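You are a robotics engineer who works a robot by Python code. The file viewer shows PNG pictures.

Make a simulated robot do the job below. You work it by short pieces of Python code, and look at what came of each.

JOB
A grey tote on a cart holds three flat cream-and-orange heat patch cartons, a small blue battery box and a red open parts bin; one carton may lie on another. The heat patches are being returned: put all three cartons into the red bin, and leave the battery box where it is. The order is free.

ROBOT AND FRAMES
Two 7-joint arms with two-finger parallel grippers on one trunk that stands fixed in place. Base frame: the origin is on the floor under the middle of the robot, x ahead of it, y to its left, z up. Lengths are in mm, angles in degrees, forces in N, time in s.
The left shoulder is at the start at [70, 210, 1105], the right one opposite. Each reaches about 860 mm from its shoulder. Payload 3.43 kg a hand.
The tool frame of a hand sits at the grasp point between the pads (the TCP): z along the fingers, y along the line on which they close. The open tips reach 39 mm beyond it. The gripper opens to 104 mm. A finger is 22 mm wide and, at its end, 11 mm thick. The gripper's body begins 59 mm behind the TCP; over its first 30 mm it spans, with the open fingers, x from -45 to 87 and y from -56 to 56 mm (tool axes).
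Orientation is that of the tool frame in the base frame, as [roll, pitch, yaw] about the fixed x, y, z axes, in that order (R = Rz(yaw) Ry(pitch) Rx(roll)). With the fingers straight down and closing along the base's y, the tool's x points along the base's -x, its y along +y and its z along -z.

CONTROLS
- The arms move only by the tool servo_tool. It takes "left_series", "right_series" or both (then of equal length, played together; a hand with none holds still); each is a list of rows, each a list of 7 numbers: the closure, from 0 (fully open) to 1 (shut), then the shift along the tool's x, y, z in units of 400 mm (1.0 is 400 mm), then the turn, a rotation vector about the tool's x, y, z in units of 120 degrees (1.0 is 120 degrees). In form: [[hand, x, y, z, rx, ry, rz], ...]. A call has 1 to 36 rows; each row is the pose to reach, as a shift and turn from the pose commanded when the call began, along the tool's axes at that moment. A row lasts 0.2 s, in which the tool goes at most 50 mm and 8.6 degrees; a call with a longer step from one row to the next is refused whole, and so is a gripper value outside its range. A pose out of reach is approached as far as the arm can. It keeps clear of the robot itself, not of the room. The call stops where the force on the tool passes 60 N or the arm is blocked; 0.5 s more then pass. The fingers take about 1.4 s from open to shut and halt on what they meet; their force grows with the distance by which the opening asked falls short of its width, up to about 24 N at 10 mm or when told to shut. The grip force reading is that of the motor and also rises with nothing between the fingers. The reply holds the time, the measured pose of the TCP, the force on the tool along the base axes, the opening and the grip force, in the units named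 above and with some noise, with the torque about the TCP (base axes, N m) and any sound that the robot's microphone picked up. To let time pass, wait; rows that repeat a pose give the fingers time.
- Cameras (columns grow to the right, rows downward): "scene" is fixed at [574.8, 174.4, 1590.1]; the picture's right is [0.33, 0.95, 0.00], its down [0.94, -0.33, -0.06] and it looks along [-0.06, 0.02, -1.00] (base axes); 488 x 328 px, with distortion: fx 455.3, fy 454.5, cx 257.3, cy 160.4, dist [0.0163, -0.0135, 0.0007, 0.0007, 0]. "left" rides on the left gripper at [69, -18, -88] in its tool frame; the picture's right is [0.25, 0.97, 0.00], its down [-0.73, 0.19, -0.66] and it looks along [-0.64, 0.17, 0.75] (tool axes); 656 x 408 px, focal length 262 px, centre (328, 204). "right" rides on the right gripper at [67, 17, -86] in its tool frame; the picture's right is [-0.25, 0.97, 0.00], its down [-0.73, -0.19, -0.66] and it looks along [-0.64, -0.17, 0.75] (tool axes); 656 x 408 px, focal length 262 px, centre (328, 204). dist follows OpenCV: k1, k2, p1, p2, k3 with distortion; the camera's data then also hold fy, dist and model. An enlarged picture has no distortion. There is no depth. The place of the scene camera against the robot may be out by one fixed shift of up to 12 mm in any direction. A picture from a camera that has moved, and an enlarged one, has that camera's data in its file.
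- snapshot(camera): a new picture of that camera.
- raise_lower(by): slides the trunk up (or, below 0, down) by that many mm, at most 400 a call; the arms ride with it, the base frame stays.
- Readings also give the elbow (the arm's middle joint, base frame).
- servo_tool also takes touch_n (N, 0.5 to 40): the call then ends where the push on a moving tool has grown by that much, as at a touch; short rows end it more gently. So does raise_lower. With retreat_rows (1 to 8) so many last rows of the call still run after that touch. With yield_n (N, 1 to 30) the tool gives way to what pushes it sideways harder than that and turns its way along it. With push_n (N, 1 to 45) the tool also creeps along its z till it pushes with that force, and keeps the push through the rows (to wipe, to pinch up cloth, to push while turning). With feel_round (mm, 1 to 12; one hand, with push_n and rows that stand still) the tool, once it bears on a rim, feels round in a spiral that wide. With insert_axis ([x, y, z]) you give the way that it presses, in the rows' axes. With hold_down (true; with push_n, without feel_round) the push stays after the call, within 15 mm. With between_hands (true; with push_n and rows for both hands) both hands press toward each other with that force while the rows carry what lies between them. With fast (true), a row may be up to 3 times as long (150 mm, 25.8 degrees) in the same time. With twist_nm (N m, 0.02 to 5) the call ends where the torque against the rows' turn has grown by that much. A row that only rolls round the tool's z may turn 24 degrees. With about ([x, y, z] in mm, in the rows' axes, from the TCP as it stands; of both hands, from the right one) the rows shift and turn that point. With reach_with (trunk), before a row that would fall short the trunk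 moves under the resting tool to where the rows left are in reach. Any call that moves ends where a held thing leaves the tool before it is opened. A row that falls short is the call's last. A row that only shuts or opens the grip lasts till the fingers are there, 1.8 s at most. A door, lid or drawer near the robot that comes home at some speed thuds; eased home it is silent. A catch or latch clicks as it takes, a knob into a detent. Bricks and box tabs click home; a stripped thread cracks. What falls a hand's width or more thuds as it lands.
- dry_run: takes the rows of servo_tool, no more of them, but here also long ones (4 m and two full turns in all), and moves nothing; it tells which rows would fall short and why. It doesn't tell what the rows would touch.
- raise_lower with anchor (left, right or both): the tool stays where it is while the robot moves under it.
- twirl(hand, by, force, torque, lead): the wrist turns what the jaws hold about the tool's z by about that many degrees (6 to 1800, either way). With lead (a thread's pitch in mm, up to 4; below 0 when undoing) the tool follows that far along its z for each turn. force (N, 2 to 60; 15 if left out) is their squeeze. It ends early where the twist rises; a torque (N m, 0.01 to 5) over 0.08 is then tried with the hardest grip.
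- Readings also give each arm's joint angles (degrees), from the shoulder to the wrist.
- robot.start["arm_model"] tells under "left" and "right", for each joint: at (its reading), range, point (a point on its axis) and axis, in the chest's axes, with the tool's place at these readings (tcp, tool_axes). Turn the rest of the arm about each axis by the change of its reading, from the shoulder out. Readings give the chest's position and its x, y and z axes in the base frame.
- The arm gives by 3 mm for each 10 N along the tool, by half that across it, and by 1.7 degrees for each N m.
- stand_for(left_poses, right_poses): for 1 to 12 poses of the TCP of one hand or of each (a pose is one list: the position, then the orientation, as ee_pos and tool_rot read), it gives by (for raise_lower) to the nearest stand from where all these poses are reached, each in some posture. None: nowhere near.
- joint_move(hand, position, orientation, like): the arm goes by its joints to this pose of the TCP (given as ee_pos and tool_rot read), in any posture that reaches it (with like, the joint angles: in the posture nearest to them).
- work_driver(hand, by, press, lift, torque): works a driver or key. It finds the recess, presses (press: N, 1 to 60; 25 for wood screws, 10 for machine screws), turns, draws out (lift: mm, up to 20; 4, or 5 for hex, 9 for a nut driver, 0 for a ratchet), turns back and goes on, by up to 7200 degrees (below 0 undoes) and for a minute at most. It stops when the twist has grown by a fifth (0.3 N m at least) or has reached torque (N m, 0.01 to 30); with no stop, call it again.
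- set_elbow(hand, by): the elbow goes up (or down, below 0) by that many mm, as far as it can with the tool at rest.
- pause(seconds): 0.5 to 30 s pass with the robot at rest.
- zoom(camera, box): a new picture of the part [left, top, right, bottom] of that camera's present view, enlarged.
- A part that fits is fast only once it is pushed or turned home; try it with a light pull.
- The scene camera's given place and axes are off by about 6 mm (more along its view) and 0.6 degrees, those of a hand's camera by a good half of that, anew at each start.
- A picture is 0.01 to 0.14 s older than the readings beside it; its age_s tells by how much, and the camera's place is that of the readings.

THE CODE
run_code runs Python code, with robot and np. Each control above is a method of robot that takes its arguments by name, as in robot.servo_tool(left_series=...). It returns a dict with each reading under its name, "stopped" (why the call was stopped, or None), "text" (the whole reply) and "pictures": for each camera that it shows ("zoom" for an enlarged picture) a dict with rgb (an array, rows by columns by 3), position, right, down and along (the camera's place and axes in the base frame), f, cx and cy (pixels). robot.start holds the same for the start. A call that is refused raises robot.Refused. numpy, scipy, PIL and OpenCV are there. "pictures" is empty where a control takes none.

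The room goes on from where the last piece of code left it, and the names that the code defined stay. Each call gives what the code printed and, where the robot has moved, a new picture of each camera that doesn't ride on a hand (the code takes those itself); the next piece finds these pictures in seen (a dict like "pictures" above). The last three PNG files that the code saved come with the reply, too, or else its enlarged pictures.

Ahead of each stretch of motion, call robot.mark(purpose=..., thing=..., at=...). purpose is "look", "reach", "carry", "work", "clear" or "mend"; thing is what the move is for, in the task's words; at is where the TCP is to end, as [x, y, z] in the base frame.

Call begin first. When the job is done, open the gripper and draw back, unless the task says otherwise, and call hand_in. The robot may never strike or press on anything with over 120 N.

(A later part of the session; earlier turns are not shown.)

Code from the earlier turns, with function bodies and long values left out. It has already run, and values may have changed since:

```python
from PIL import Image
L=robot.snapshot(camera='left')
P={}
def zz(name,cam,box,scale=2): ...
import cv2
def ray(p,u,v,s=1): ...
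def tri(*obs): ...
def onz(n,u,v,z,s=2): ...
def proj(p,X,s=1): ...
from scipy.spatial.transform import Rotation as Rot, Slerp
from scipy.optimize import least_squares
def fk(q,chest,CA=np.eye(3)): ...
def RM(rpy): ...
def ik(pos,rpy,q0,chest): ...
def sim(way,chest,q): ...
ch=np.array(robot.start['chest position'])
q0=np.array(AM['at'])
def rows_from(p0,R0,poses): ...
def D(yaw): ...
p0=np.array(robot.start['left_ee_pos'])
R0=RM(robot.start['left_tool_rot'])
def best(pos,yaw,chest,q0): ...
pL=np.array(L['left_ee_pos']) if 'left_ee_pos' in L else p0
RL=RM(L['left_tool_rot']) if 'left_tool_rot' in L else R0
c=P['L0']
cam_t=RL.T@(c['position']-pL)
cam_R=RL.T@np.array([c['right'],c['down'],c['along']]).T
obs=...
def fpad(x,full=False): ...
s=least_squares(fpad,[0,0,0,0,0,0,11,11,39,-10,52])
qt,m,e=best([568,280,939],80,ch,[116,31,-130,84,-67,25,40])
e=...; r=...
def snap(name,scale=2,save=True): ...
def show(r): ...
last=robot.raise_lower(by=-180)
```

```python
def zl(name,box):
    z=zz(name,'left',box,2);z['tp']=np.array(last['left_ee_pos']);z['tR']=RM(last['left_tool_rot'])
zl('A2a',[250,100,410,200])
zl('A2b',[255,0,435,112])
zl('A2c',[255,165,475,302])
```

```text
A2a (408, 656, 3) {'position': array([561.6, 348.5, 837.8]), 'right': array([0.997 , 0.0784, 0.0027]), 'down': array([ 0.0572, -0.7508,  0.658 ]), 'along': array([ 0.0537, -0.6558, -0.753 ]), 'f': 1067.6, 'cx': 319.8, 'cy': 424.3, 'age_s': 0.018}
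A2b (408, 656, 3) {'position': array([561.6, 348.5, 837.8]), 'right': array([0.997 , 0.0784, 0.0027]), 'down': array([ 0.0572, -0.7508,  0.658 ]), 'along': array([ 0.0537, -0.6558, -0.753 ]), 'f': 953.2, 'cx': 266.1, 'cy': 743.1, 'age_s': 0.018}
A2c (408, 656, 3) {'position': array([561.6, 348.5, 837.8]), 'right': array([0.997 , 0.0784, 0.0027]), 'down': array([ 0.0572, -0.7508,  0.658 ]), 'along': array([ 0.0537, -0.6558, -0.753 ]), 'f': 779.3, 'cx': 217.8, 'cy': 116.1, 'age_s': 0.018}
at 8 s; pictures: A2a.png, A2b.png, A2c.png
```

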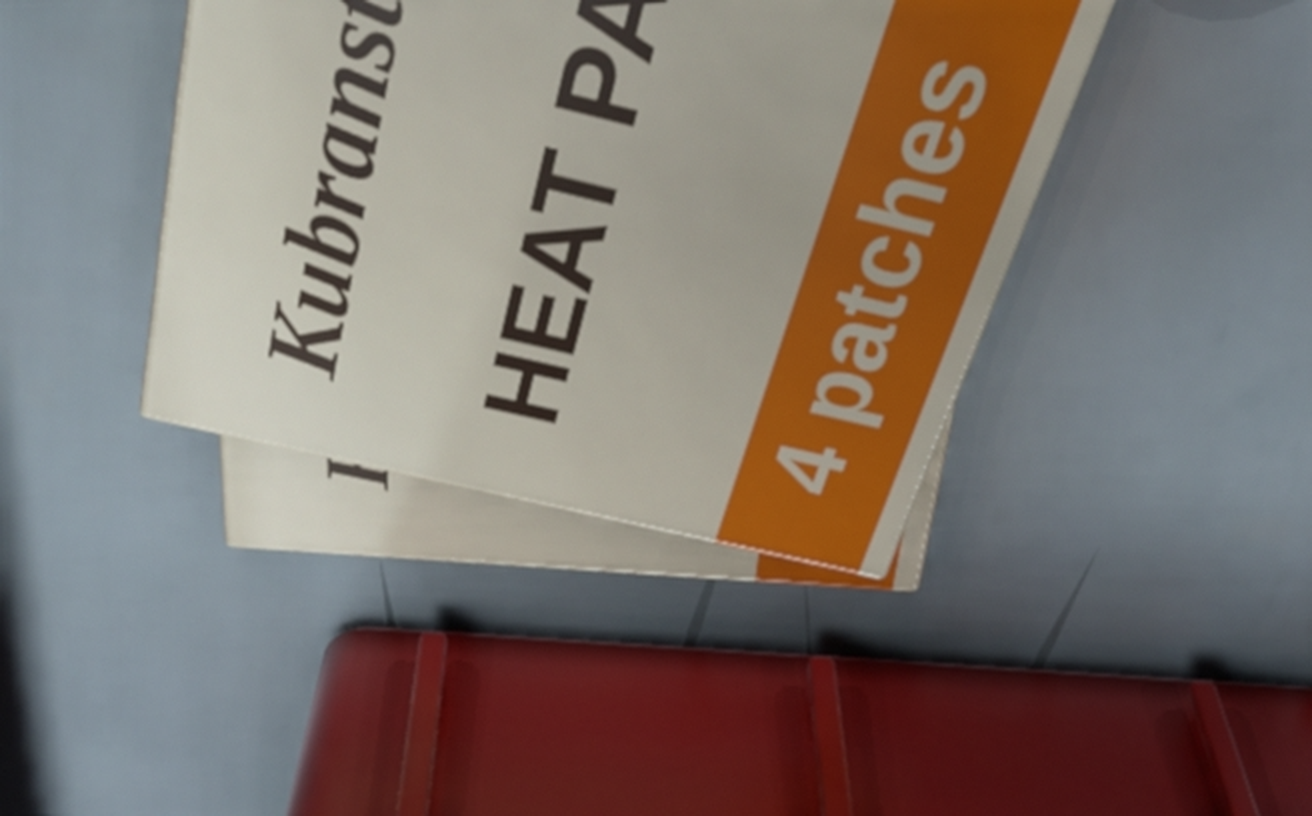

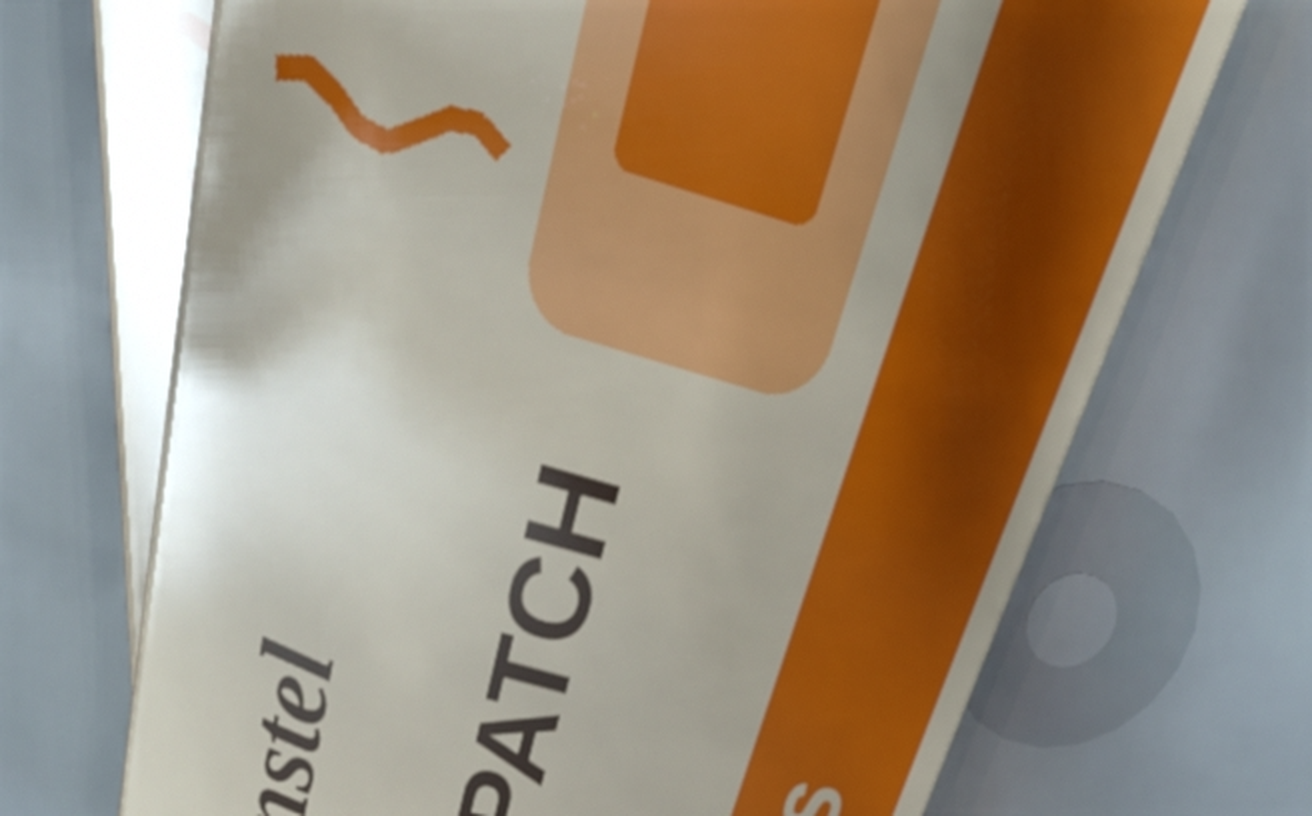

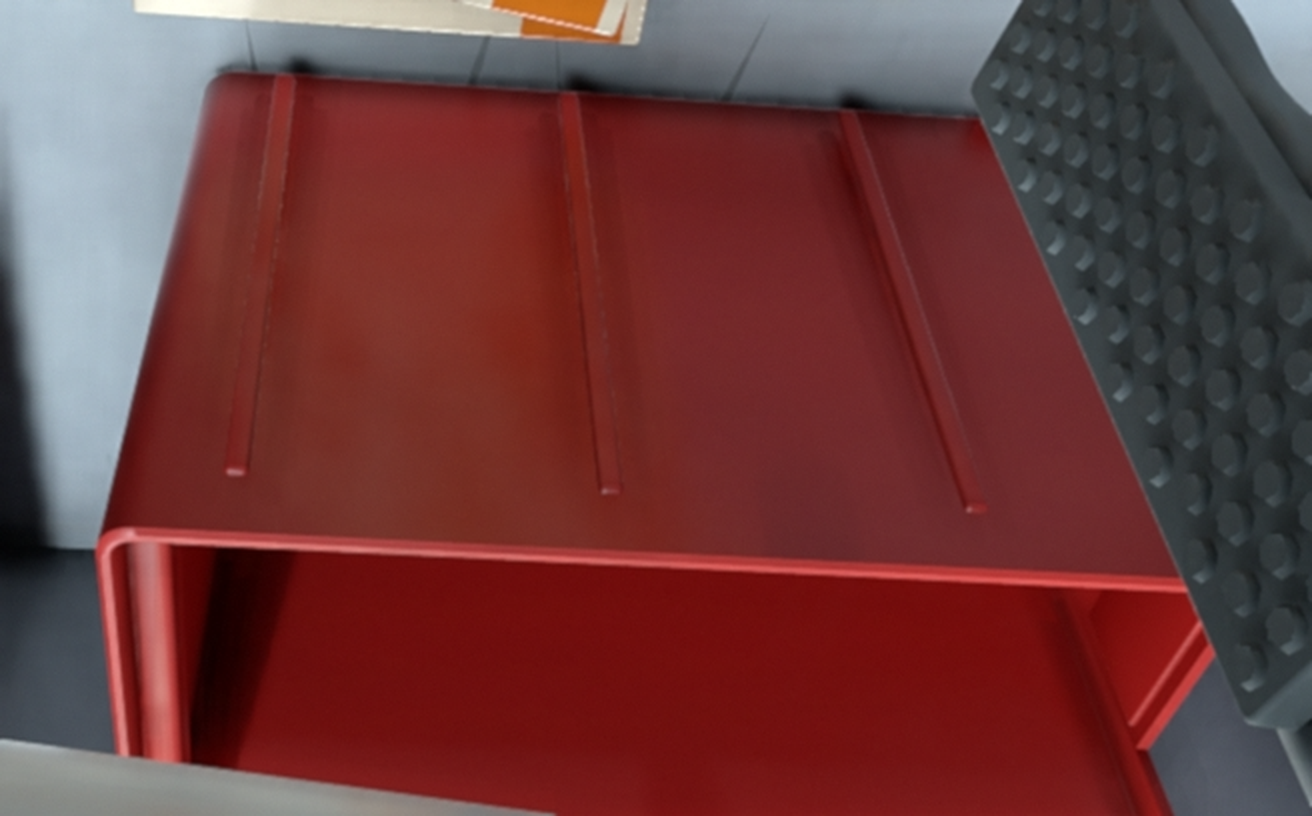

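```python
def camof(n):
    if n[0] in 'sS': return 'S'
    if n[0] in 'rR': return 'R'
    return 'L'
OBS={
'C1tl':[('A1',575,184,2),('A2a',141,415,2),('s6',348,98,2)],
'C1bl':[('A2a',884,579,2),('s6',414,508,2)],
'C1band':[('A2a',716,540,2),('s6',398,410,2),('A1',668,207,2)],
'C1br':[('s5',441,583,2),('l1',318,401,2),('r1',646,497,2),('lf1',761,475,2)],
'C1tr':[('s5',377,202,2),('r3',764,195,2)],
'C1sqbl':[('A2b',808,224,2),('s5',223,475,2),('r3',230,658,2)],
'C1sqtl':[('A2b',617,165,2),('s5',211,391,2),('r3',281,520,2)],
'C1w_top':[('A2b',277,68,2),('s5',185,258,2),('r3',370,275,2)],
'C1w_bot':[('A2b',504,153,2),('s5',197,350,2),('r3',298,444,2)],
'C2tl':[('A1',586,214,2),('A2a',227,545,2),('s6',239,170,2)],
'C2bl':[('A1',702,223,2),('A2a',917,591,2),('s6',372,556,2)],
'ring':[('A1',752,95,2),('A2b',1072,620,2),('s6',774,526,2)],
'C3br':[('s1',929,245,2),('l1',846,469,2),('r1',1168,352,2)],
'C3bl':[('s5',471,550,2),('l1',369,372,2)],
'C3sq':[('s1',813,174,2),('l1',773,347,2),('r1',1110,253,2)],
'flFL':[('s4',698,250,2),('l1',766,769,2),('r1',973,720,2)],
'flNR':[('s2',302,92,2),('A1',537,381,2),('A2',497,514,2)],
'flFR':[('s2',482,634,2),('r2',570,583,2)],
'rimNRi':[('s2',218,82,2),('r2',377,197,2),('A1',497,523,2)],
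'rimNLo':[('s3',611,89,2),('l1',1200,293,2)],
'rimNLi':[('s3',590,136,2),('l1',1100,345,2)],
'binNR':[('s2',330,184,2),('r2',502,260,2),('A1',585,452,2)],
'binNL':[('s2',571,102,2),('l2',301,236,2),('A1',587,303,2),('A2c',106,535,2)],
'binFR':[('s2',458,573,2),('r2',603,664,2),('l2',104,690,2),('A1',846,463,2)],
'binFL':[('s2',703,490,2),('r2',913,613,2)],
'binflFR':[('s2',487,512,2),('r2',594,492,2),('l2',333,503,2),('A1',809,379,2)],
'binflFL':[('s2',682,443,2),('r2',837,448,2)],
'lipR':[('s2',484,546,2),('r2',614,579,2),('l2',243,603,2),('A2c',1143,749,2)],
'lipL':[('s2',683,478,2),('r2',859,538,2)],
}
def CR(p): return np.array([p['right'],p['down'],p['along']]).T
def orth(M):
    U,_,Vt=np.linalg.svd(M);return U@Vt
def corr(p,e):
    Rc=orth(CR(p));return np.array(p['position'])+Rc@e[:3],Rc@Rot.from_rotvec(np.radians(e[3:6])).as_matrix()
def prj(p,e,X,s):
    o,Rc=corr(p,e);r=Rc.T@(X-o)
    return np.array([(p['cx']+p['f']*r[0]/r[2]+.5)*s-.5,(p['cy']+p['f']*r[1]/r[2]+.5)*s-.5])
def BA(verbose=True):
    global E,PT
    names=list(OBS);X0=np.array([tri(*OBS[n])[0] for n in names])
    def f(x):
        Ee={'L':x[0:6],'R':x[6:12],'S':x[12:18]};pad=x[18:23];X=x[23:].reshape(-1,3);res=[]
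        for i,n in enumerate(names):
            for im,u,v,s in OBS[n]:
                p=P[im];sig=max(2.0,p['f']*s*0.0015)
                res+=list((prj(p,Ee[camof(im)],X[i],s)-[u,v])/sig)
        for n,u,v,sx,sy,k in obs:
            Xt=np.array([sx*pad[k],sy*pad[4],pad[2+k]])
            res+=list((prj(P[n],Ee['L'],pL+RL@Xt,2)-[u,v])/4)
        res+=[(pad[2]-38.5)/1,(pad[4]-52.5)/0.7]
        for k,(a,b) in {'L':(3,.35),'R':(3,.35),'S':(8,.6)}.items(): res+=list(Ee[k][:3]/a)+list(Ee[k][3:]/b)
        return np.array(res)
    s=least_squares(f,np.r_[np.zeros(18),11,11,39,-30,52,X0.ravel()],loss='soft_l1')
    x=s.x;E={'L':x[0:6],'R':x[6:12],'S':x[12:18]};PT=dict(zip(names,x[23:].reshape(-1,3)))
    if verbose:
        print({k:v.round(2) for k,v in E.items()},x[18:23].round(1))
        for n in names: print(n,PT[n].round(1),[(im,(prj(P[im],E[camof(im)],PT[n],s_)-[u,v]).round(0).tolist()) for im,u,v,s_ in OBS[n]])
BA()
def bp(n,u,v,z,s=2):
    p=P[n];o,Rc=corr(p,E[camof(n)]);d=Rc@np.array([((u+.5)/s-.5-p['cx'])/p['f'],((v+.5)/s-.5-p['cy'])/p['f'],1]);return o+d*(z-o[2])/d[2]
```

```text
{'L': array([-4.08,  1.88,  5.46, -0.03, -0.07, -0.13]), 'R': array([  0.5 ,   2.15, -10.24,  -0.18,   0.07,  -0.36]), 'S': array([ 1.22, -4.33, -0.05, -0.29,  0.02,  0.02])} [ 10.5  10.7  38.8 -29.3  52.5]
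C1tl [507.1 205.5 601.1] [('A1', [-0.0, 0.0]), ('A2a', [0.0, -0.0]), ('s6', [0.0, -0.0])]
C1bl [602.3 188.7 601.1] [('A2a', [-0.0, 0.0]), ('s6', [0.0, 0.0])]
C1band [579.8 193.  601. ] [('A2a', [-0.0, -0.0]), ('s6', [2.0, 0.0]), ('A1', [-0.0, 1.0])]
C1br [631.5 356.6 601. ] [('s5', [1.0, -0.0]), ('l1', [-0.0, 0.0]), ('r1', [-0.0, -0.0]), ('lf1', [0.0, -0.0])]
C1tr [536.8 373.5 599.8] [('s5', [-0.0, 1.0]), ('r3', [0.0, -0.0])]
C1sqbl [588.8 314.2 601.7] [('A2b', [0.0, 0.0]), ('s5', [1.0, 1.0]), ('r3', [1.0, -2.0])]
C1sqtl [568.6 317.6 601.4] [('A2b', [-0.0, -0.0]), ('s5', [-1.0, 4.0]), ('r3', [0.0, 1.0])]
C1w_top [534.3 322.8 601.3] [('A2b', [0.0, -0.0]), ('s5', [-2.0, 1.0]), ('r3', [0.0, -0.0])]
C1w_bot [557.1 317.7 601.5] [('A2b', [-0.0, -0.0]), ('s5', [-2.0, 1.0]), ('r3', [0.0, 0.0])]
C2tl [513.9 176.  584.3] [('A1', [0.0, 1.0]), ('A2a', [-0.0, -0.0]), ('s6', [1.0, -0.0])]
C2bl [610.4 176.2 584.5] [('A1', [0.0, 1.0]), ('A2a', [-0.0, -0.0]), ('s6', [2.0, 0.0])]
ring [635.6 269.3 569.2] [('A1', [-0.0, 1.0]), ('A2b', [0.0, -0.0]), ('s6', [1.0, 0.0])]
C3br [627.  540.3 583.6] [('s1', [0.0, 2.0]), ('l1', [-0.0, 0.0]), ('r1', [0.0, -1.0])]
C3bl [627.2 369.6 584.6] [('s5', [1.0, 0.0]), ('l1', [-0.0, -0.0])]
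C3sq [581.3 502.8 584.8] [('s1', [-1.0, 1.0]), ('l1', [0.0, 0.0]), ('r1', [0.0, 0.0])]
flFL [814.2 551.5 568. ] [('s4', [2.0, -2.0]), ('l1', [-0.0, 0.0]), ('r1', [-0.0, 0.0])]
flNR [456.9 -10.  572.3] [('s2', [-0.0, 1.0]), ('A1', [-2.0, -2.0]), ('A2', [1.0, 1.0])]
flFR [818.2 -10.1 570.4] [('s2', [1.0, -0.0]), ('r2', [-0.0, 0.0])]
rimNRi [457.8 -16.  755.7] [('s2', [1.0, -0.0]), ('r2', [-0.0, -0.0]), ('A1', [0.0, 0.0])]
rimNLo [435.2 565.5 755.1] [('s3', [-1.0, 0.0]), ('l1', [0.0, 0.0])]
rimNLi [451.5 549.9 756.1] [('s3', [0.0, -0.0]), ('l1', [-0.0, -0.0])]
binNR [523.4   9.2 692.5] [('s2', [-4.0, -1.0]), ('r2', [0.0, 0.0]), ('A1', [1.0, -1.0])]
binNL [524.1 154.8 690.7] [('s2', [0.0, -2.0]), ('l2', [-2.0, 2.0]), ('A1', [-2.0, 1.0]), ('A2c', [0.0, -2.0])]
binFR [754.4   9.3 691.4] [('s2', [-0.0, 3.0]), ('r2', [1.0, 0.0]), ('l2', [0.0, -1.0]), ('A1', [-4.0, 1.0])]
binFL [754.4 154.6 690.5] [('s2', [1.0, -1.0]), ('r2', [-1.0, 0.0])]
binflFR [746.   16.4 575.2] [('s2', [-2.0, -0.0]), ('r2', [0.0, 1.0]), ('l2', [1.0, 0.0]), ('A1', [-1.0, -1.0])]
binflFL [746.  148.1 575.6] [('s2', [0.0, -0.0]), ('r2', [-0.0, 0.0])]
lipR [753.5  19.5 636.1] [('s2', [0.0, -2.0]), ('r2', [-1.0, -0.0]), ('l2', [1.0, -2.0]), ('A2c', [1.0, 1.0])]
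lipL [755.1 144.  635.8] [('s2', [1.0, -1.0]), ('r2', [-0.0, 0.0])]
at 8 s; pictures: none, as the robot has not moved
```

```python
def cur():
    return np.array(last['left_ee_pos']),RM(last['left_tool_rot'])
def ease(n):
    t=np.linspace(0,1,n+1)[1:];return 0.5-0.5*np.cos(np.pi*t)
def line(p,yaw,n,g=0,**kw):
    global last
    p0,R0=cur();sl=Slerp([0,1],Rot.from_matrix([R0,D(yaw)]))
    poses=[(g,p0+(np.array(p,float)-p0)*s,sl(min(s,1)).as_matrix()) for s in ease(n)]
    last=robot.servo_tool(left_series=rows_from(p0,R0,poses),**kw);show(last);return last
def overlay(name,polys,out=None,scale=2):
    im=cv2.resize(P[name]['rgb'],None,fx=scale,fy=scale,interpolation=cv2.INTER_CUBIC)
    for poly in polys:
        pts=[prj(P[name],E[camof(name)],np.array(X,float),scale) for X in poly]
        for a,b in zip(pts,pts[1:]+pts[:1]): cv2.line(im,tuple(int(v*16) for v in a),tuple(int(v*16) for v in b),(0,255,0),1,cv2.LINE_AA,4)
    Image.fromarray(im).save((out or name)+'.png')
c1=np.mean([PT[k] for k in ('C1tl','C1bl','C1br','C1tr')],0);print(c1)
line([c1[0],c1[1],655],80.05,5)
snap('B1',save=False)
overlay('B1',[[PT[k] for k in ('C1tl','C1bl','C1br','C1tr')]])
```

```text
[569.44224706 281.0578566  600.7381699 ]
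{'stopped': None, 'time_s': 9.9, 'left_ee_pos': [569.2, 282.4, 655.7], 'left_tool_rot': [180.0, 0.1, 79.9], 'left_force': [-0.3, 0.4, 0.8], 'left_ft_torque': [0.02, -0.03, 0.04], 'left_width': 104.1, 'left_gripper_force': 0.1, 'left_joint angles': [108.4, 33.2, -126.1, 83.3, -65.8, 17.9, 39.0], 'left_elbow': [370.3, 383.3, 1007.0], 'right_ee_pos': [376.2, 24.3, 796.4]}
left joints allow a turn about the tool's z of: [220.0, -140.0]
at 10 s; pictures: scene, B1.png
```

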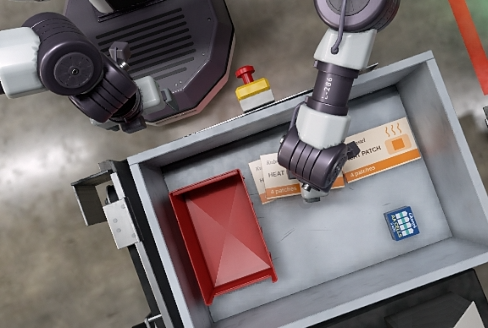

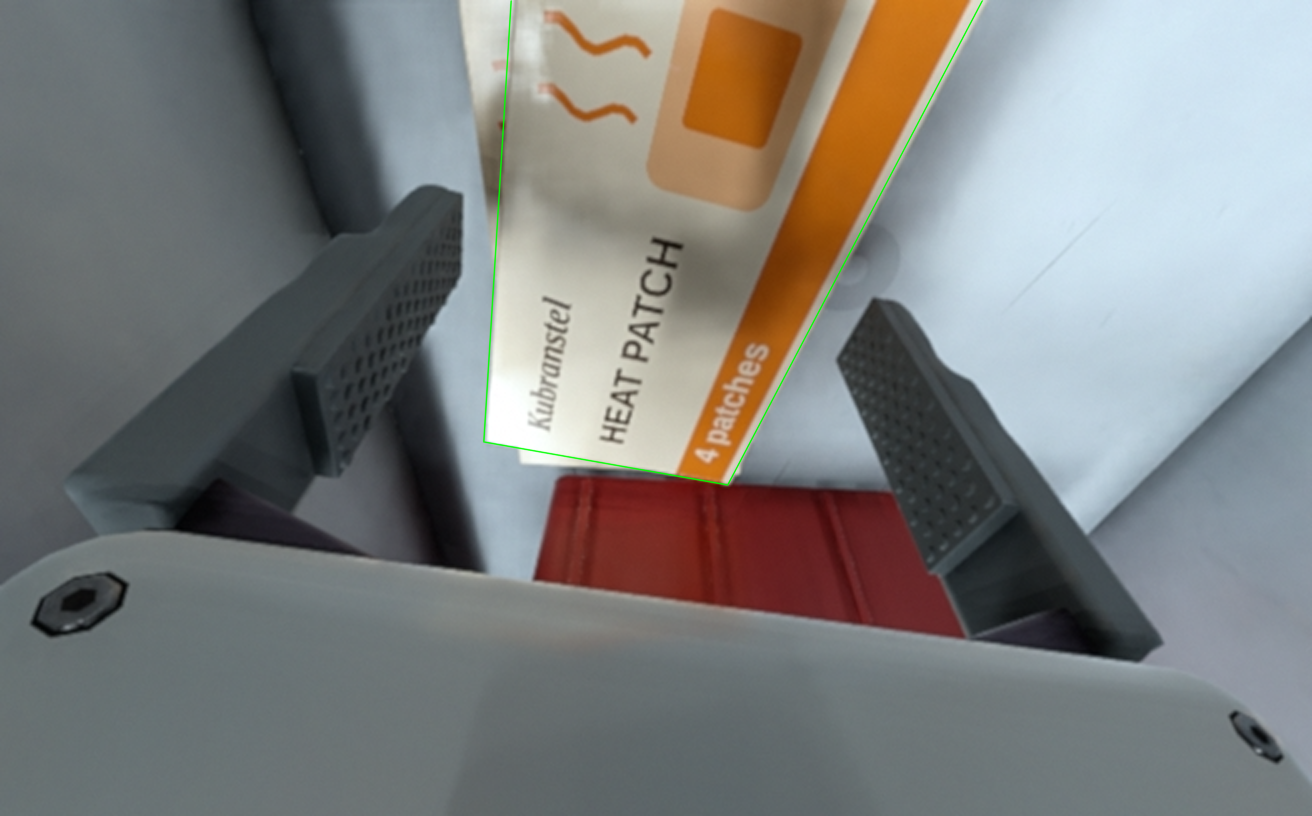

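```python
line([569.3,281.5,626.5],80.0,4,touch_n=5)
if last['stopped'] is None and abs(last['left_ee_pos'][2]-626.5)<2:
    G=0.2
    last=robot.servo_tool(left_series=[[G,0,0,0,0,0,0]]*2);show(last)
snap('B2')
```

```text
{'stopped': None, 'time_s': 11.5, 'left_ee_pos': [569.1, 282.4, 627.8], 'left_tool_rot': [180.0, 0.1, 79.9], 'left_force': [0.7, -0.4, -0.6], 'left_ft_torque': [0.01, 0.01, -0.01], 'left_width': 104.1, 'left_gripper_force': 0.0, 'left_joint angles': [104.9, 33.1, -126.1, 82.4, -63.6, 15.6, 39.0], 'left_elbow': [373.4, 382.8, 987.0], 'right_ee_pos': [376.2, 24.4, 796.3]}
left joints allow a turn about the tool's z of: [220.0, -140.0]
{'stopped': None, 'time_s': 13.2, 'left_ee_pos': [568.4, 283.0, 627.2], 'left_tool_rot': [179.9, 0.1, 80.2], 'left_force': [-0.1, -0.2, 0.0], 'left_ft_torque': [0.02, 0.01, -0.01], 'left_width': 96.1, 'left_gripper_force': 23.7, 'left_joint angles': [104.9, 33.0, -126.0, 82.1, -63.8, 15.7, 39.1], 'left_elbow': [373.3, 382.0, 987.6], 'right_ee_pos': [376.8, 24.2, 796.0]}
left joints allow a turn about the tool's z of: [220.0, -140.0]
at 13 s; pictures: scene, B2.png
```

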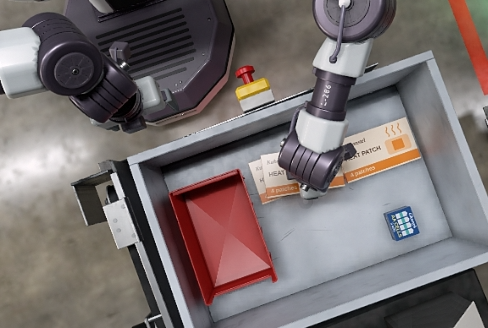

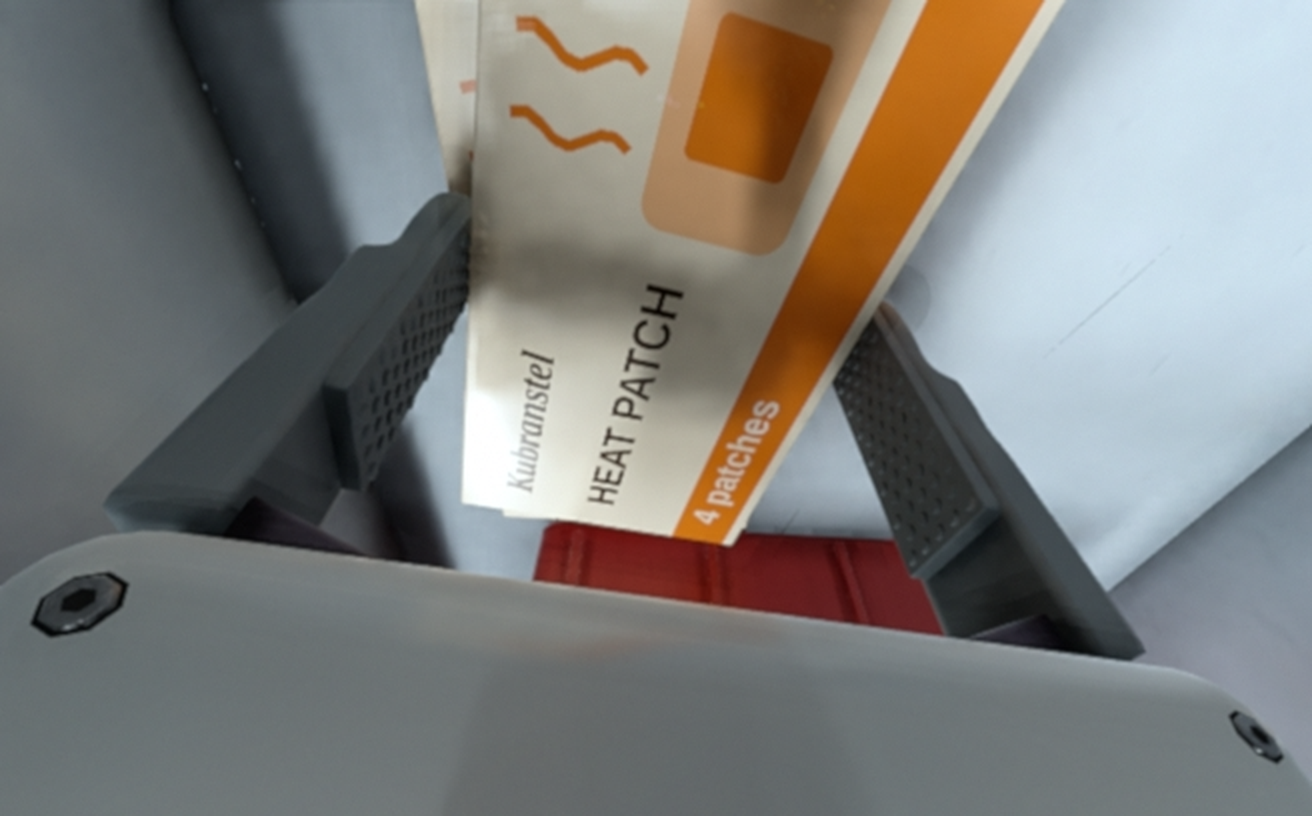

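```python
def sm(t,a,b,k=0.3):
    # trapezoid-speed ramp from 0 at t=a to 1 at t=b
    u=np.clip((t-a)/(b-a),0,1);v=1/(1-k)
    return v*u*u/(2*k) if u<k else (1-v*(1-u)**2/(2*k) if u>1-k else v*(u-k/2))
def yaw_of(Rm): return np.degrees(np.arctan2(Rm[1,0],Rm[0,0]))
def arc(p1,yaw1,n,g,ztop,up,xy,rot,down=None):
    p0,R0=cur();y0=yaw_of(R0);poses=[]
    for i in range(1,n+1):
        z=p0[2]+(ztop-p0[2])*sm(i,*up)
        if down: z+=(p1[2]-ztop)*sm(i,*down)
        s=sm(i,*xy);yw=y0+(yaw1-y0)*sm(i,*rot,k=0.2)
        poses.append((g(i) if callable(g) else g,np.array([p0[0]+(p1[0]-p0[0])*s,p0[1]+(p1[1]-p0[1])*s,z]),D(yw)))
    return poses
def boxpts(x0,x1,y0,y1,z0,z1,n=9):
    return np.array([[x,y,z] for x in np.linspace(x0,x1,n) for y in np.linspace(y0,y1,n) for z in (z0,z1)])
HAND=np.vstack([boxpts(-15,15,52,66,-45,39,3),boxpts(-15,15,-66,-52,-45,39,3),boxpts(-45,87,-56,56,-89,-59),boxpts(-70,95,-60,60,-150,-89)])
def dbox(X,lo,hi): return np.linalg.norm(np.maximum(np.maximum(np.array(lo)-X,X-np.array(hi)),0),axis=1).min()
WALLS={'tN':([436,-30,560],[457,570,756]),'tF':([814,-30,560],[835,570,756]),'tR':([436,-32,560],[835,-11,756]),'tL':([436,550,560],[835,570,756]),
       'bL':([523,150,570],[755,156,692]),'bR':([523,8,570],[755,14,692]),'bN':([523,8,570],[540,156,692]),'bF':([746,8,570],[756,156,637])}
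def check(poses,off=None):
    pts=HAND if off is None else np.vstack([HAND,boxpts(off-86,off+86,-48.5,48.5,26,43)])
    out={k:1e9 for k in WALLS};pp=[cur()]+[(p,Rm) for g,p,Rm in poses];ms=0;mr=0
    for (a,Ra),(b,Rb) in zip(pp[:-1],pp[1:]):
        ms=max(ms,np.linalg.norm(b-a));mr=max(mr,np.degrees(Rot.from_matrix(Ra.T@Rb).magnitude()))
        for p,Rm in ((b,Rb),((a+b)/2,orth(Ra+Rb))):
            X=p+pts@Rm.T
            for k,(lo,hi) in WALLS.items(): out[k]=min(out[k],dbox(X,lo,hi))
    print({k:round(v) for k,v in out.items()},'step',round(ms,1),round(mr,1))
    t=robot.dry_run(left_series=rows_from(*cur(),poses))['text'];print(t)
    return min(out.values()),t
def run(poses,**kw):
    global last
    last=robot.servo_tool(left_series=rows_from(*cur(),poses),**kw);show(last);return last
poses=arc([641,82,750],0,16,G,750,(0,6),(3,16),(2.5,15))
m,t=check(poses,-2)
print(robot.dry_run(left_series=rows_from(*cur(),poses+[(G,[641,82,z],D(0)) for z in (720,690,660,630,615)]))['text'])
```

```text
{'tN': 37, 'tF': 89, 'tR': 27, 'tL': 163, 'bL': 14, 'bR': 19, 'bN': 15, 'bF': 73} step 29.4 8.0
every row is in reach
every row is in reach
at 13 s; pictures: scene
```

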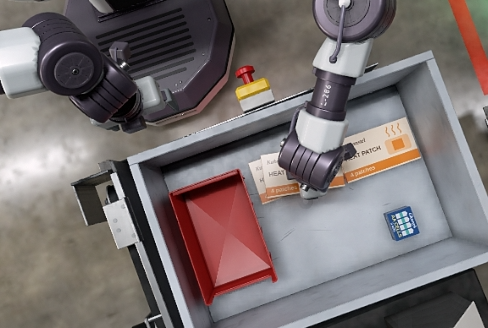

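```python
robot.mark(purpose='carry',thing='top heat patch carton into the red bin',at=[641,82,618])
run(poses)
snap('B3',save=False)
binrim=[PT[k] for k in ('binNR','binNL','binFL','binFR')]
def held(off,dz=42.2,th=15.7):
    p,Rm=cur();return [p+Rm@np.array([off+a*85.3,b*48.3,dz-th]) for a,b in ((1,1),(1,-1),(-1,-1),(-1,1))]
def seg(poly,n=12):
    out=[]
    for a,b in zip(poly,poly[1:]+poly[:1]): out+=[np.array(a)+(np.array(b)-np.array(a))*s for s in np.linspace(0,1,n)[:-1]]
    return out
overlay('B3',[binrim,held(-1.7)])
```

```text
{'stopped': None, 'time_s': 17.4, 'left_ee_pos': [642.3, 80.2, 748.0], 'left_tool_rot': [-180.0, -0.2, -0.1], 'left_force': [0.3, 0.0, 0.0], 'left_ft_torque': [-0.01, 0.04, -0.01], 'left_width': 96.1, 'left_gripper_force': 23.9, 'left_joint angles': [113.6, -3.9, -137.4, 51.4, -63.9, 47.7, -33.4], 'left_elbow': [403.8, 166.0, 1045.7], 'right_ee_pos': [377.2, 23.9, 796.9]}
left joints allow a turn about the tool's z of: [150.0, -220.0]
at 17 s; pictures: scene, B3.png
```

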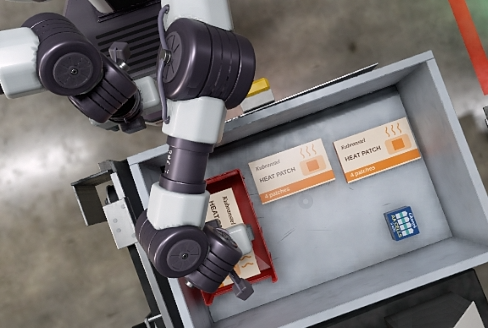

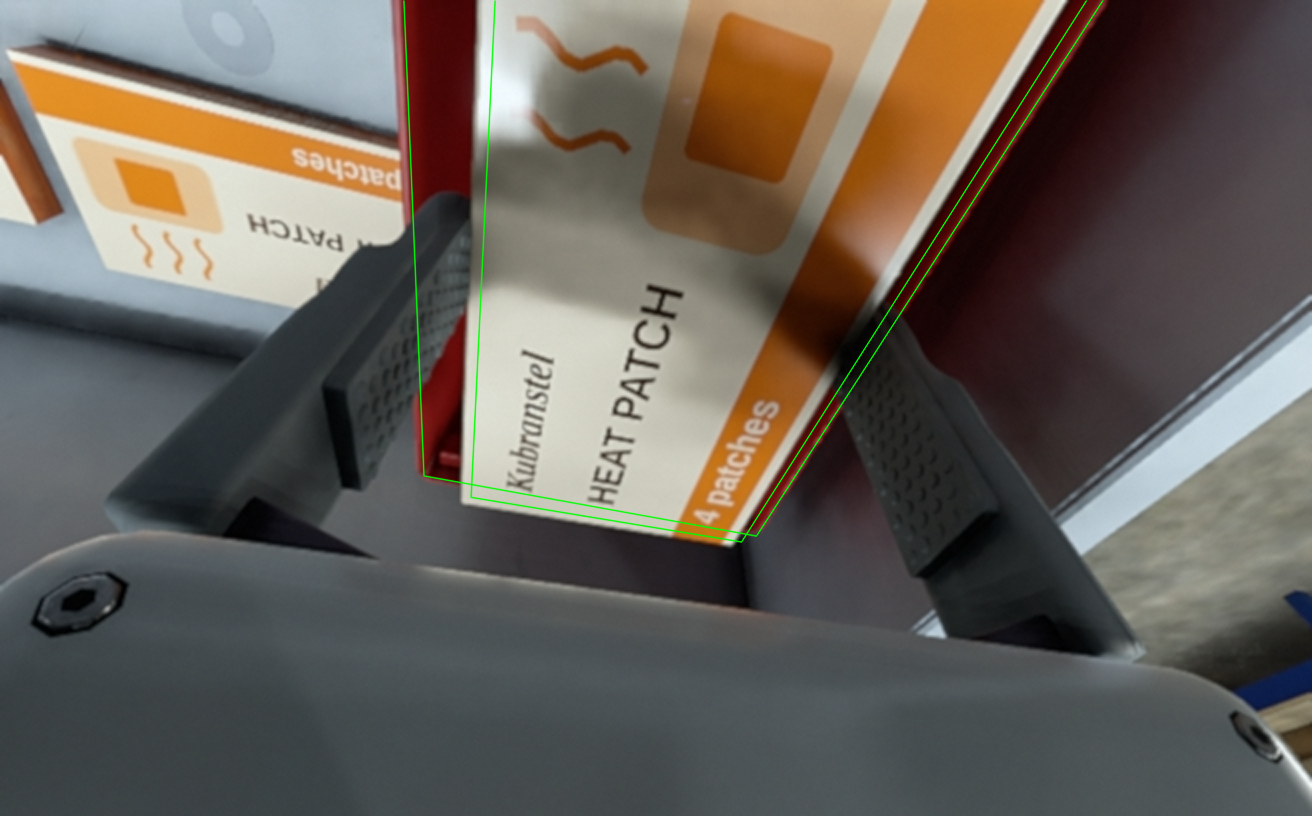

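```python
for n in ('A1','A2','B1','B2','B3'):
    p=P[n];print(n,p['position'],(p['tR'].T@(p['position']-p['tp'])).round(1),Rot.from_matrix(orth(p['tR'].T@CR(p))@orth(cam_R).T).as_rotvec(degrees=True).round(2))
s=robot.snapshot(camera='left');print(s.keys(),s['pictures']['left']['position'])
def tool_from_cam(p):
    Rt=orth(CR(p))@orth(cam_R).T;return np.array(p['position'])-Rt@cam_t,Rt
for n in ('B2','B3'):
    tp,Rt=tool_from_cam(P[n]);print(n,tp.round(1))
    for u,v in ((462,502),(731,546),(478,0),(1064,0)):
        print('  ',(Rt.T@(bp(n,u,v,tp[2]-26.3)-tp)).round(1))
print(tool_from_cam(s['pictures']['left'])[0])
zl('B3a',[170,0,330,100]);zl('B3b',[340,0,560,137]);zl('B3c',[190,170,410,307])
```

```text
A1 [ 562.9  349.5 1017.7] [ 69.5 -17.  -87.3] [-0.05 -0.11 -0.01]
A2 [561.6 348.5 837.8] [ 70.1 -19.2 -88.2] [-0.14 -0.01  0.03]
B1 [564.7 353.8 743.5] [ 69.4 -17.  -87.9] [-0.02  0.02  0.01]
B2 [563.5 354.6 714.5] [ 69.6 -16.9 -87.5] [0.05 0.06 0.05]
B3 [710.6 100.1 836.9] [ 68.6 -20.  -88.7] [ 0.22 -0.23 -0.18]
dict_keys(['stopped', 'text', 'taken', 'pictures']) [710.6 100.1 836.9]
B2 [569.  284.6 627.6]
   [-87.  -47.8  26.3]
   [-88.   47.   26.4]
   [ 48.8 -47.4  26.2]
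   [73.5 46.8 26.3]
B3 [642.6  83.  749.9]
   [-87.3 -47.8  26.5]
   [-87.7  46.9  26.2]
   [ 48.8 -47.5  26.5]
   [73.5 46.7 26.1]
[642.61948497  82.98713788 749.92362662]
B3a (408, 656, 3) {'position': array([710.6, 100.1, 836.9]), 'right': array([ 0.2538, -0.9672, -0.003 ]), 'down': array([-0.7297, -0.1935,  0.6558]), 'along': array([-0.6349, -0.1642, -0.7549]), 'f': 1067.6, 'cx': 646.2, 'cy': 832.3, 'age_s': 0.034}
B3b (408, 656, 3) {'position': array([710.6, 100.1, 836.9]), 'right': array([ 0.2538, -0.9672, -0.003 ]), 'down': array([-0.7297, -0.1935,  0.6558]), 'along': array([-0.6349, -0.1642, -0.7549]), 'f': 779.3, 'cx': -35.3, 'cy': 607.5, 'age_s': 0.034}
B3c (408, 656, 3) {'position': array([710.6, 100.1, 836.9]), 'right': array([ 0.2538, -0.9672, -0.003 ]), 'down': array([-0.7297, -0.1935,  0.6558]), 'along': array([-0.6349, -0.1642, -0.7549]), 'f': 779.3, 'cx': 411.4, 'cy': 101.3, 'age_s': 0.034}
at 17 s; pictures: B3a.png, B3b.png, B3c.png
```

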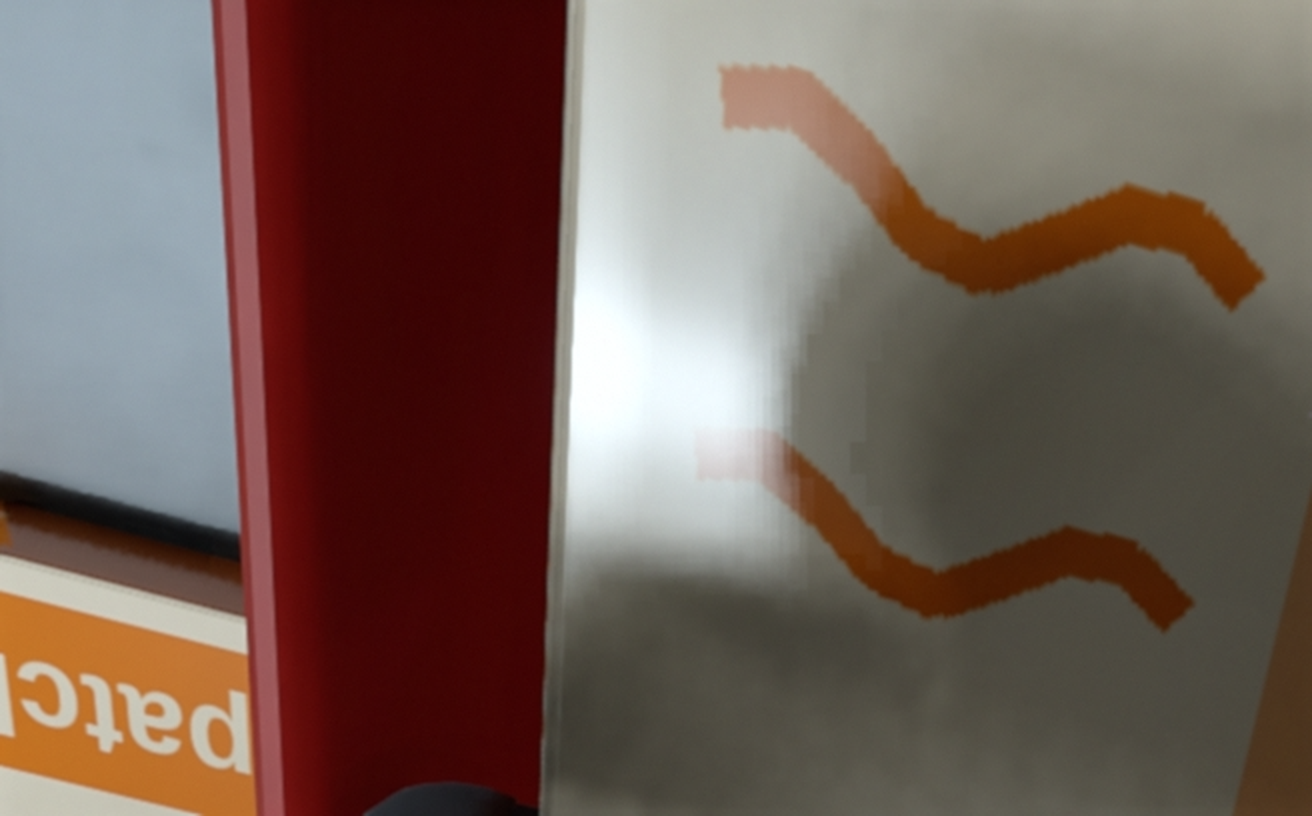

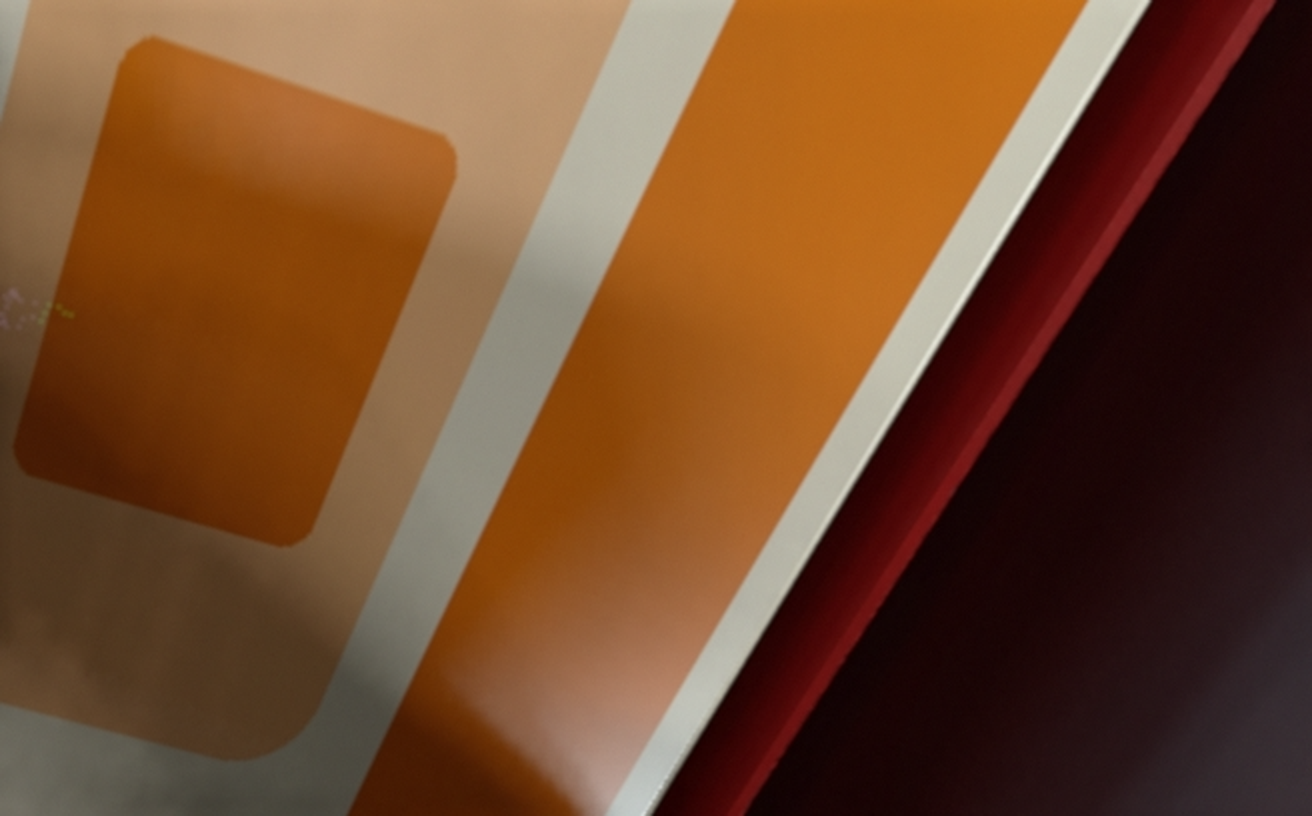

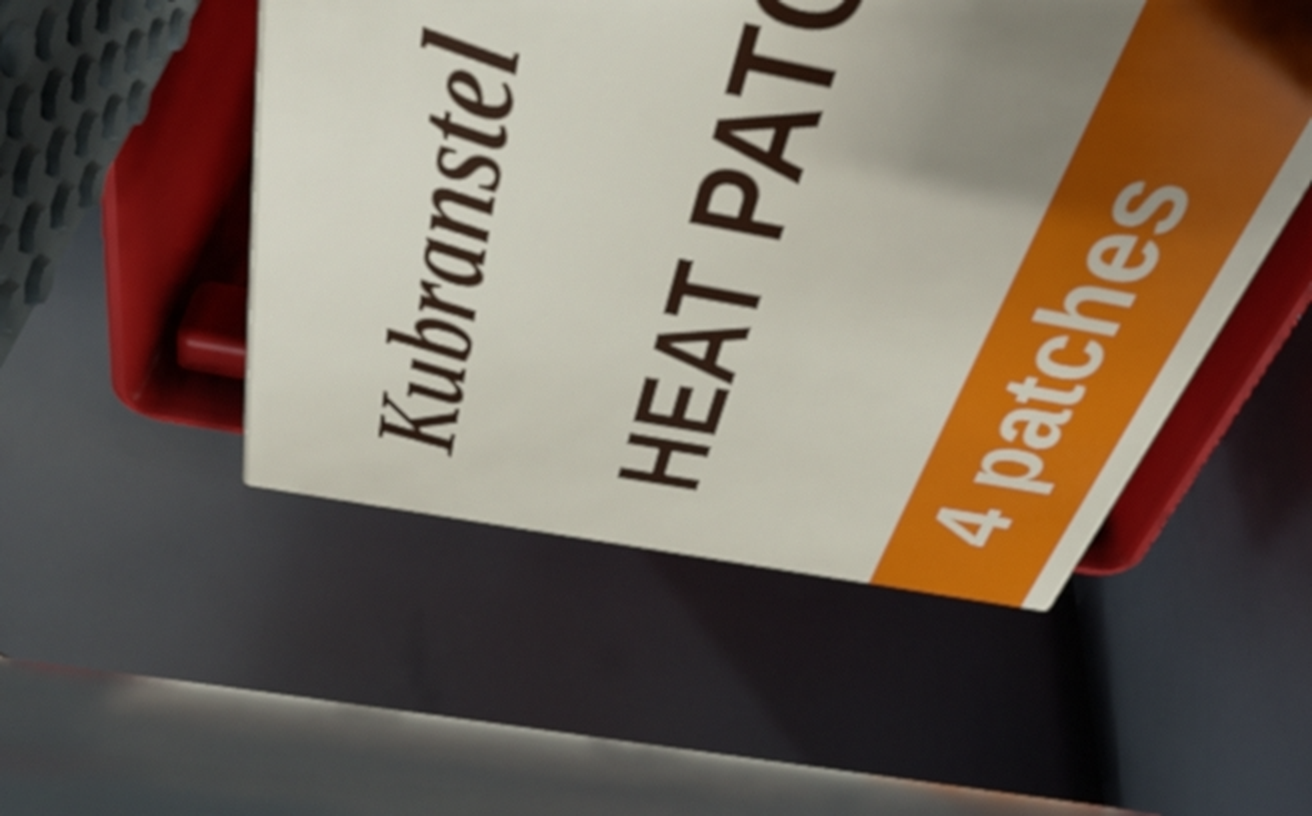

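```python
cam_t=np.array([69.4,-17.3,-87.6])
def settled():
    p=robot.snapshot(camera='left')['pictures']['left'];return tool_from_cam(p)
tp,Rt=settled();print(tp,yaw_of(Rt))
for n,u,v in (('B3a',213,0),('B3a',258,815),('B3a',245,0),('B3a',287,815),('B3b',1253,0),('B3b',728,815),('B3b',1277,0),('B3b',745,815)):
    X=bp(n,u,v,691);print(n,X.round(1),(Rt.T@(X-tp)).round(1))
for u,v in ((180,335),(245,345)):
    print('ledge',bp('B3c',u,v,680).round(1),bp('B3c',u,v,675).round(1))
```

```text
[641.17094393  83.03943679 749.27606859] 0.07713076691523636
B3a [682.5 157.  691. ] [ 41.5 -73.6  58.5]
B3a [638.5 156.9 691. ] [ -2.5 -73.7  58.6]
B3a [683.  155.3 691. ] [ 41.9 -72.   58.5]
B3a [639.  155.1 691. ] [ -2.  -71.8  58.6]
B3b [721.5   9.2 691. ] [80.3 74.1 57.9]
B3b [655.6   8.9 691. ] [14.4 74.4 58. ]
B3b [721.9   7.5 691. ] [80.7 75.8 57.9]
B3b [656.1   7.3 691. ] [14.8 76.  58. ]
ledge [527.4 151.3 680. ] [521.6 152.9 675. ]
ledge [527.7 142.3 680. ] [521.9 143.6 675. ]
at 17 s; pictures: none, as the robot has not moved
```

```python
def cur(): return settled()
line([641,82.2,628],0,7,G)
if last['stopped'] is None:
    p,Rm=cur()
    run([(G,[641,82.2,z],D(0)) for z in (624.5,621.5,619.5,618,616.5,615,613.5)],touch_n=2.5)
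print(cur()[0])
snap('B4')
```

```text
{'stopped': None, 'time_s': 19.2, 'left_ee_pos': [642.4, 80.7, 625.4], 'left_tool_rot': [-180.0, -0.2, -0.1], 'left_force': [0.0, 0.5, -1.0], 'left_ft_torque': [0.01, -0.06, 0.02], 'left_width': 96.1, 'left_gripper_force': 24.0, 'left_joint angles': [98.6, -2.3, -130.2, 47.2, -63.7, 32.8, -35.7], 'left_elbow': [422.5, 173.5, 957.8], 'right_ee_pos': [377.1, 24.0, 796.9]}
left joints allow a turn about the tool's z of: [150.0, -230.0]
{'stopped': None, 'time_s': 21.1, 'left_ee_pos': [642.8, 79.2, 612.8], 'left_tool_rot': [-180.0, -0.2, -0.1], 'left_force': [0.2, 0.5, -0.2], 'left_ft_torque': [0.0, 0.0, 0.01], 'left_width': 96.1, 'left_gripper_force': 23.7, 'left_joint angles': [97.1, -2.8, -130.7, 46.0, -62.8, 32.4, -35.7], 'left_elbow': [421.4, 167.6, 948.2], 'right_ee_pos': [377.2, 23.9, 796.9]}
left joints allow a turn about the tool's z of: [150.0, -100.0]
[641.8444993   79.96379896 612.83409844]
at 21 s; pictures: scene, B4.png
```

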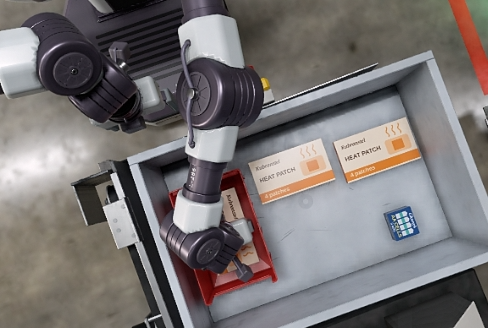

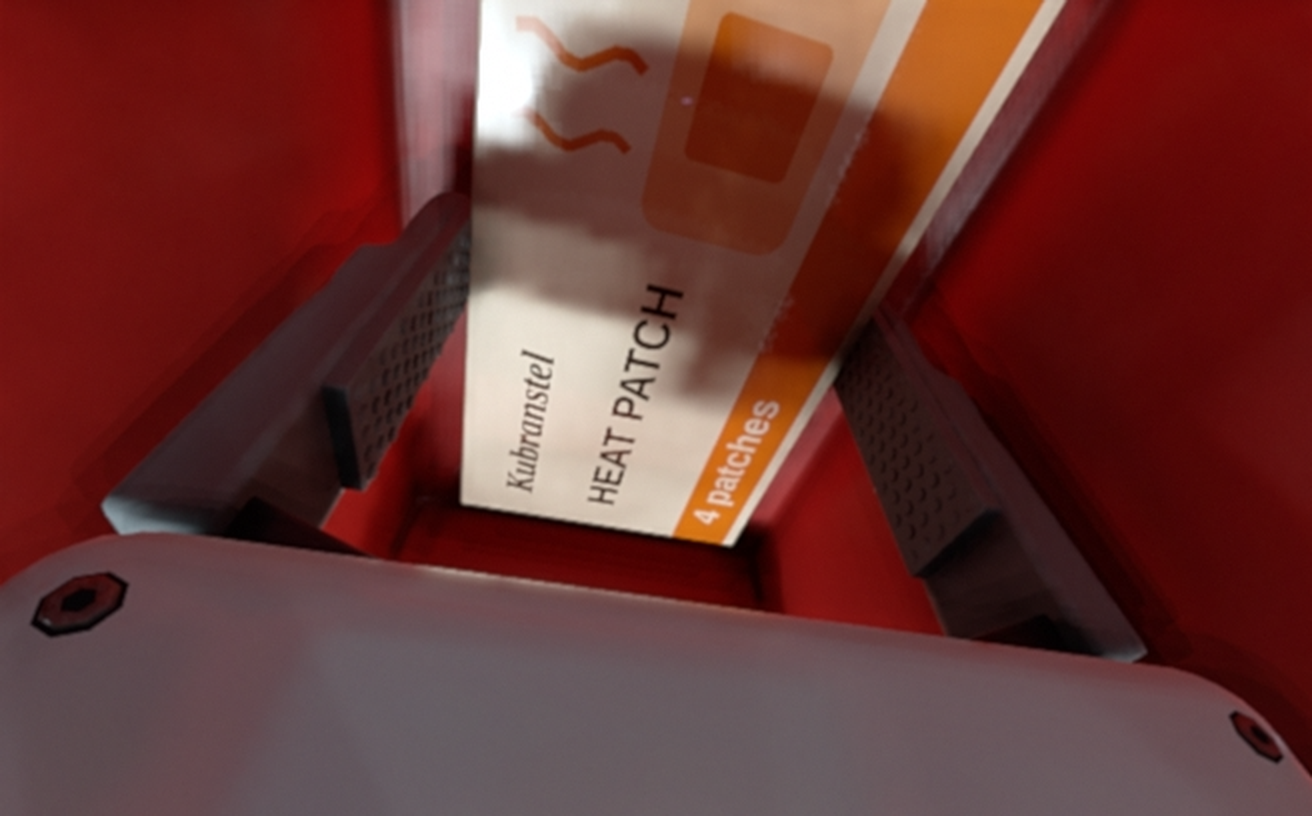

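```python
run([(G,[641.5,y,z],D(0)) for y,z in ((81,611.5),(82,610),(82,608.5),(82,607),(82,605.5),(82,604))],touch_n=2.5)
print(cur()[0])
snap('B5')
```

```text
{'stopped': "stopped in row 2 (left hand): the force on the tool changed by as much as was asked; the commanded pose now lies on the row's line, as far along as the tool got", 'time_s': 22.1, 'left_ee_pos': [642.6, 79.7, 613.0], 'left_tool_rot': [179.8, 0.1, 0.0], 'left_force': [0.0, -0.2, -0.7], 'left_ft_torque': [-0.05, -0.04, 0.03], 'left_width': 96.1, 'left_gripper_force': 23.9, 'left_joint angles': [97.1, -2.5, -130.5, 46.1, -62.7, 32.7, -35.9], 'left_elbow': [424.9, 171.8, 945.9], 'right_ee_pos': [377.2, 23.9, 796.9]}
left joints allow a turn about the tool's z of: [150.0, -110.0]
stopped in row 2 (left hand): the force on the tool changed by as much as was asked; the commanded pose now lies on the row's line, as far along as the tool got
[640.09352885  81.13237034 613.85779651]
at 22 s; pictures: scene, B5.png
```

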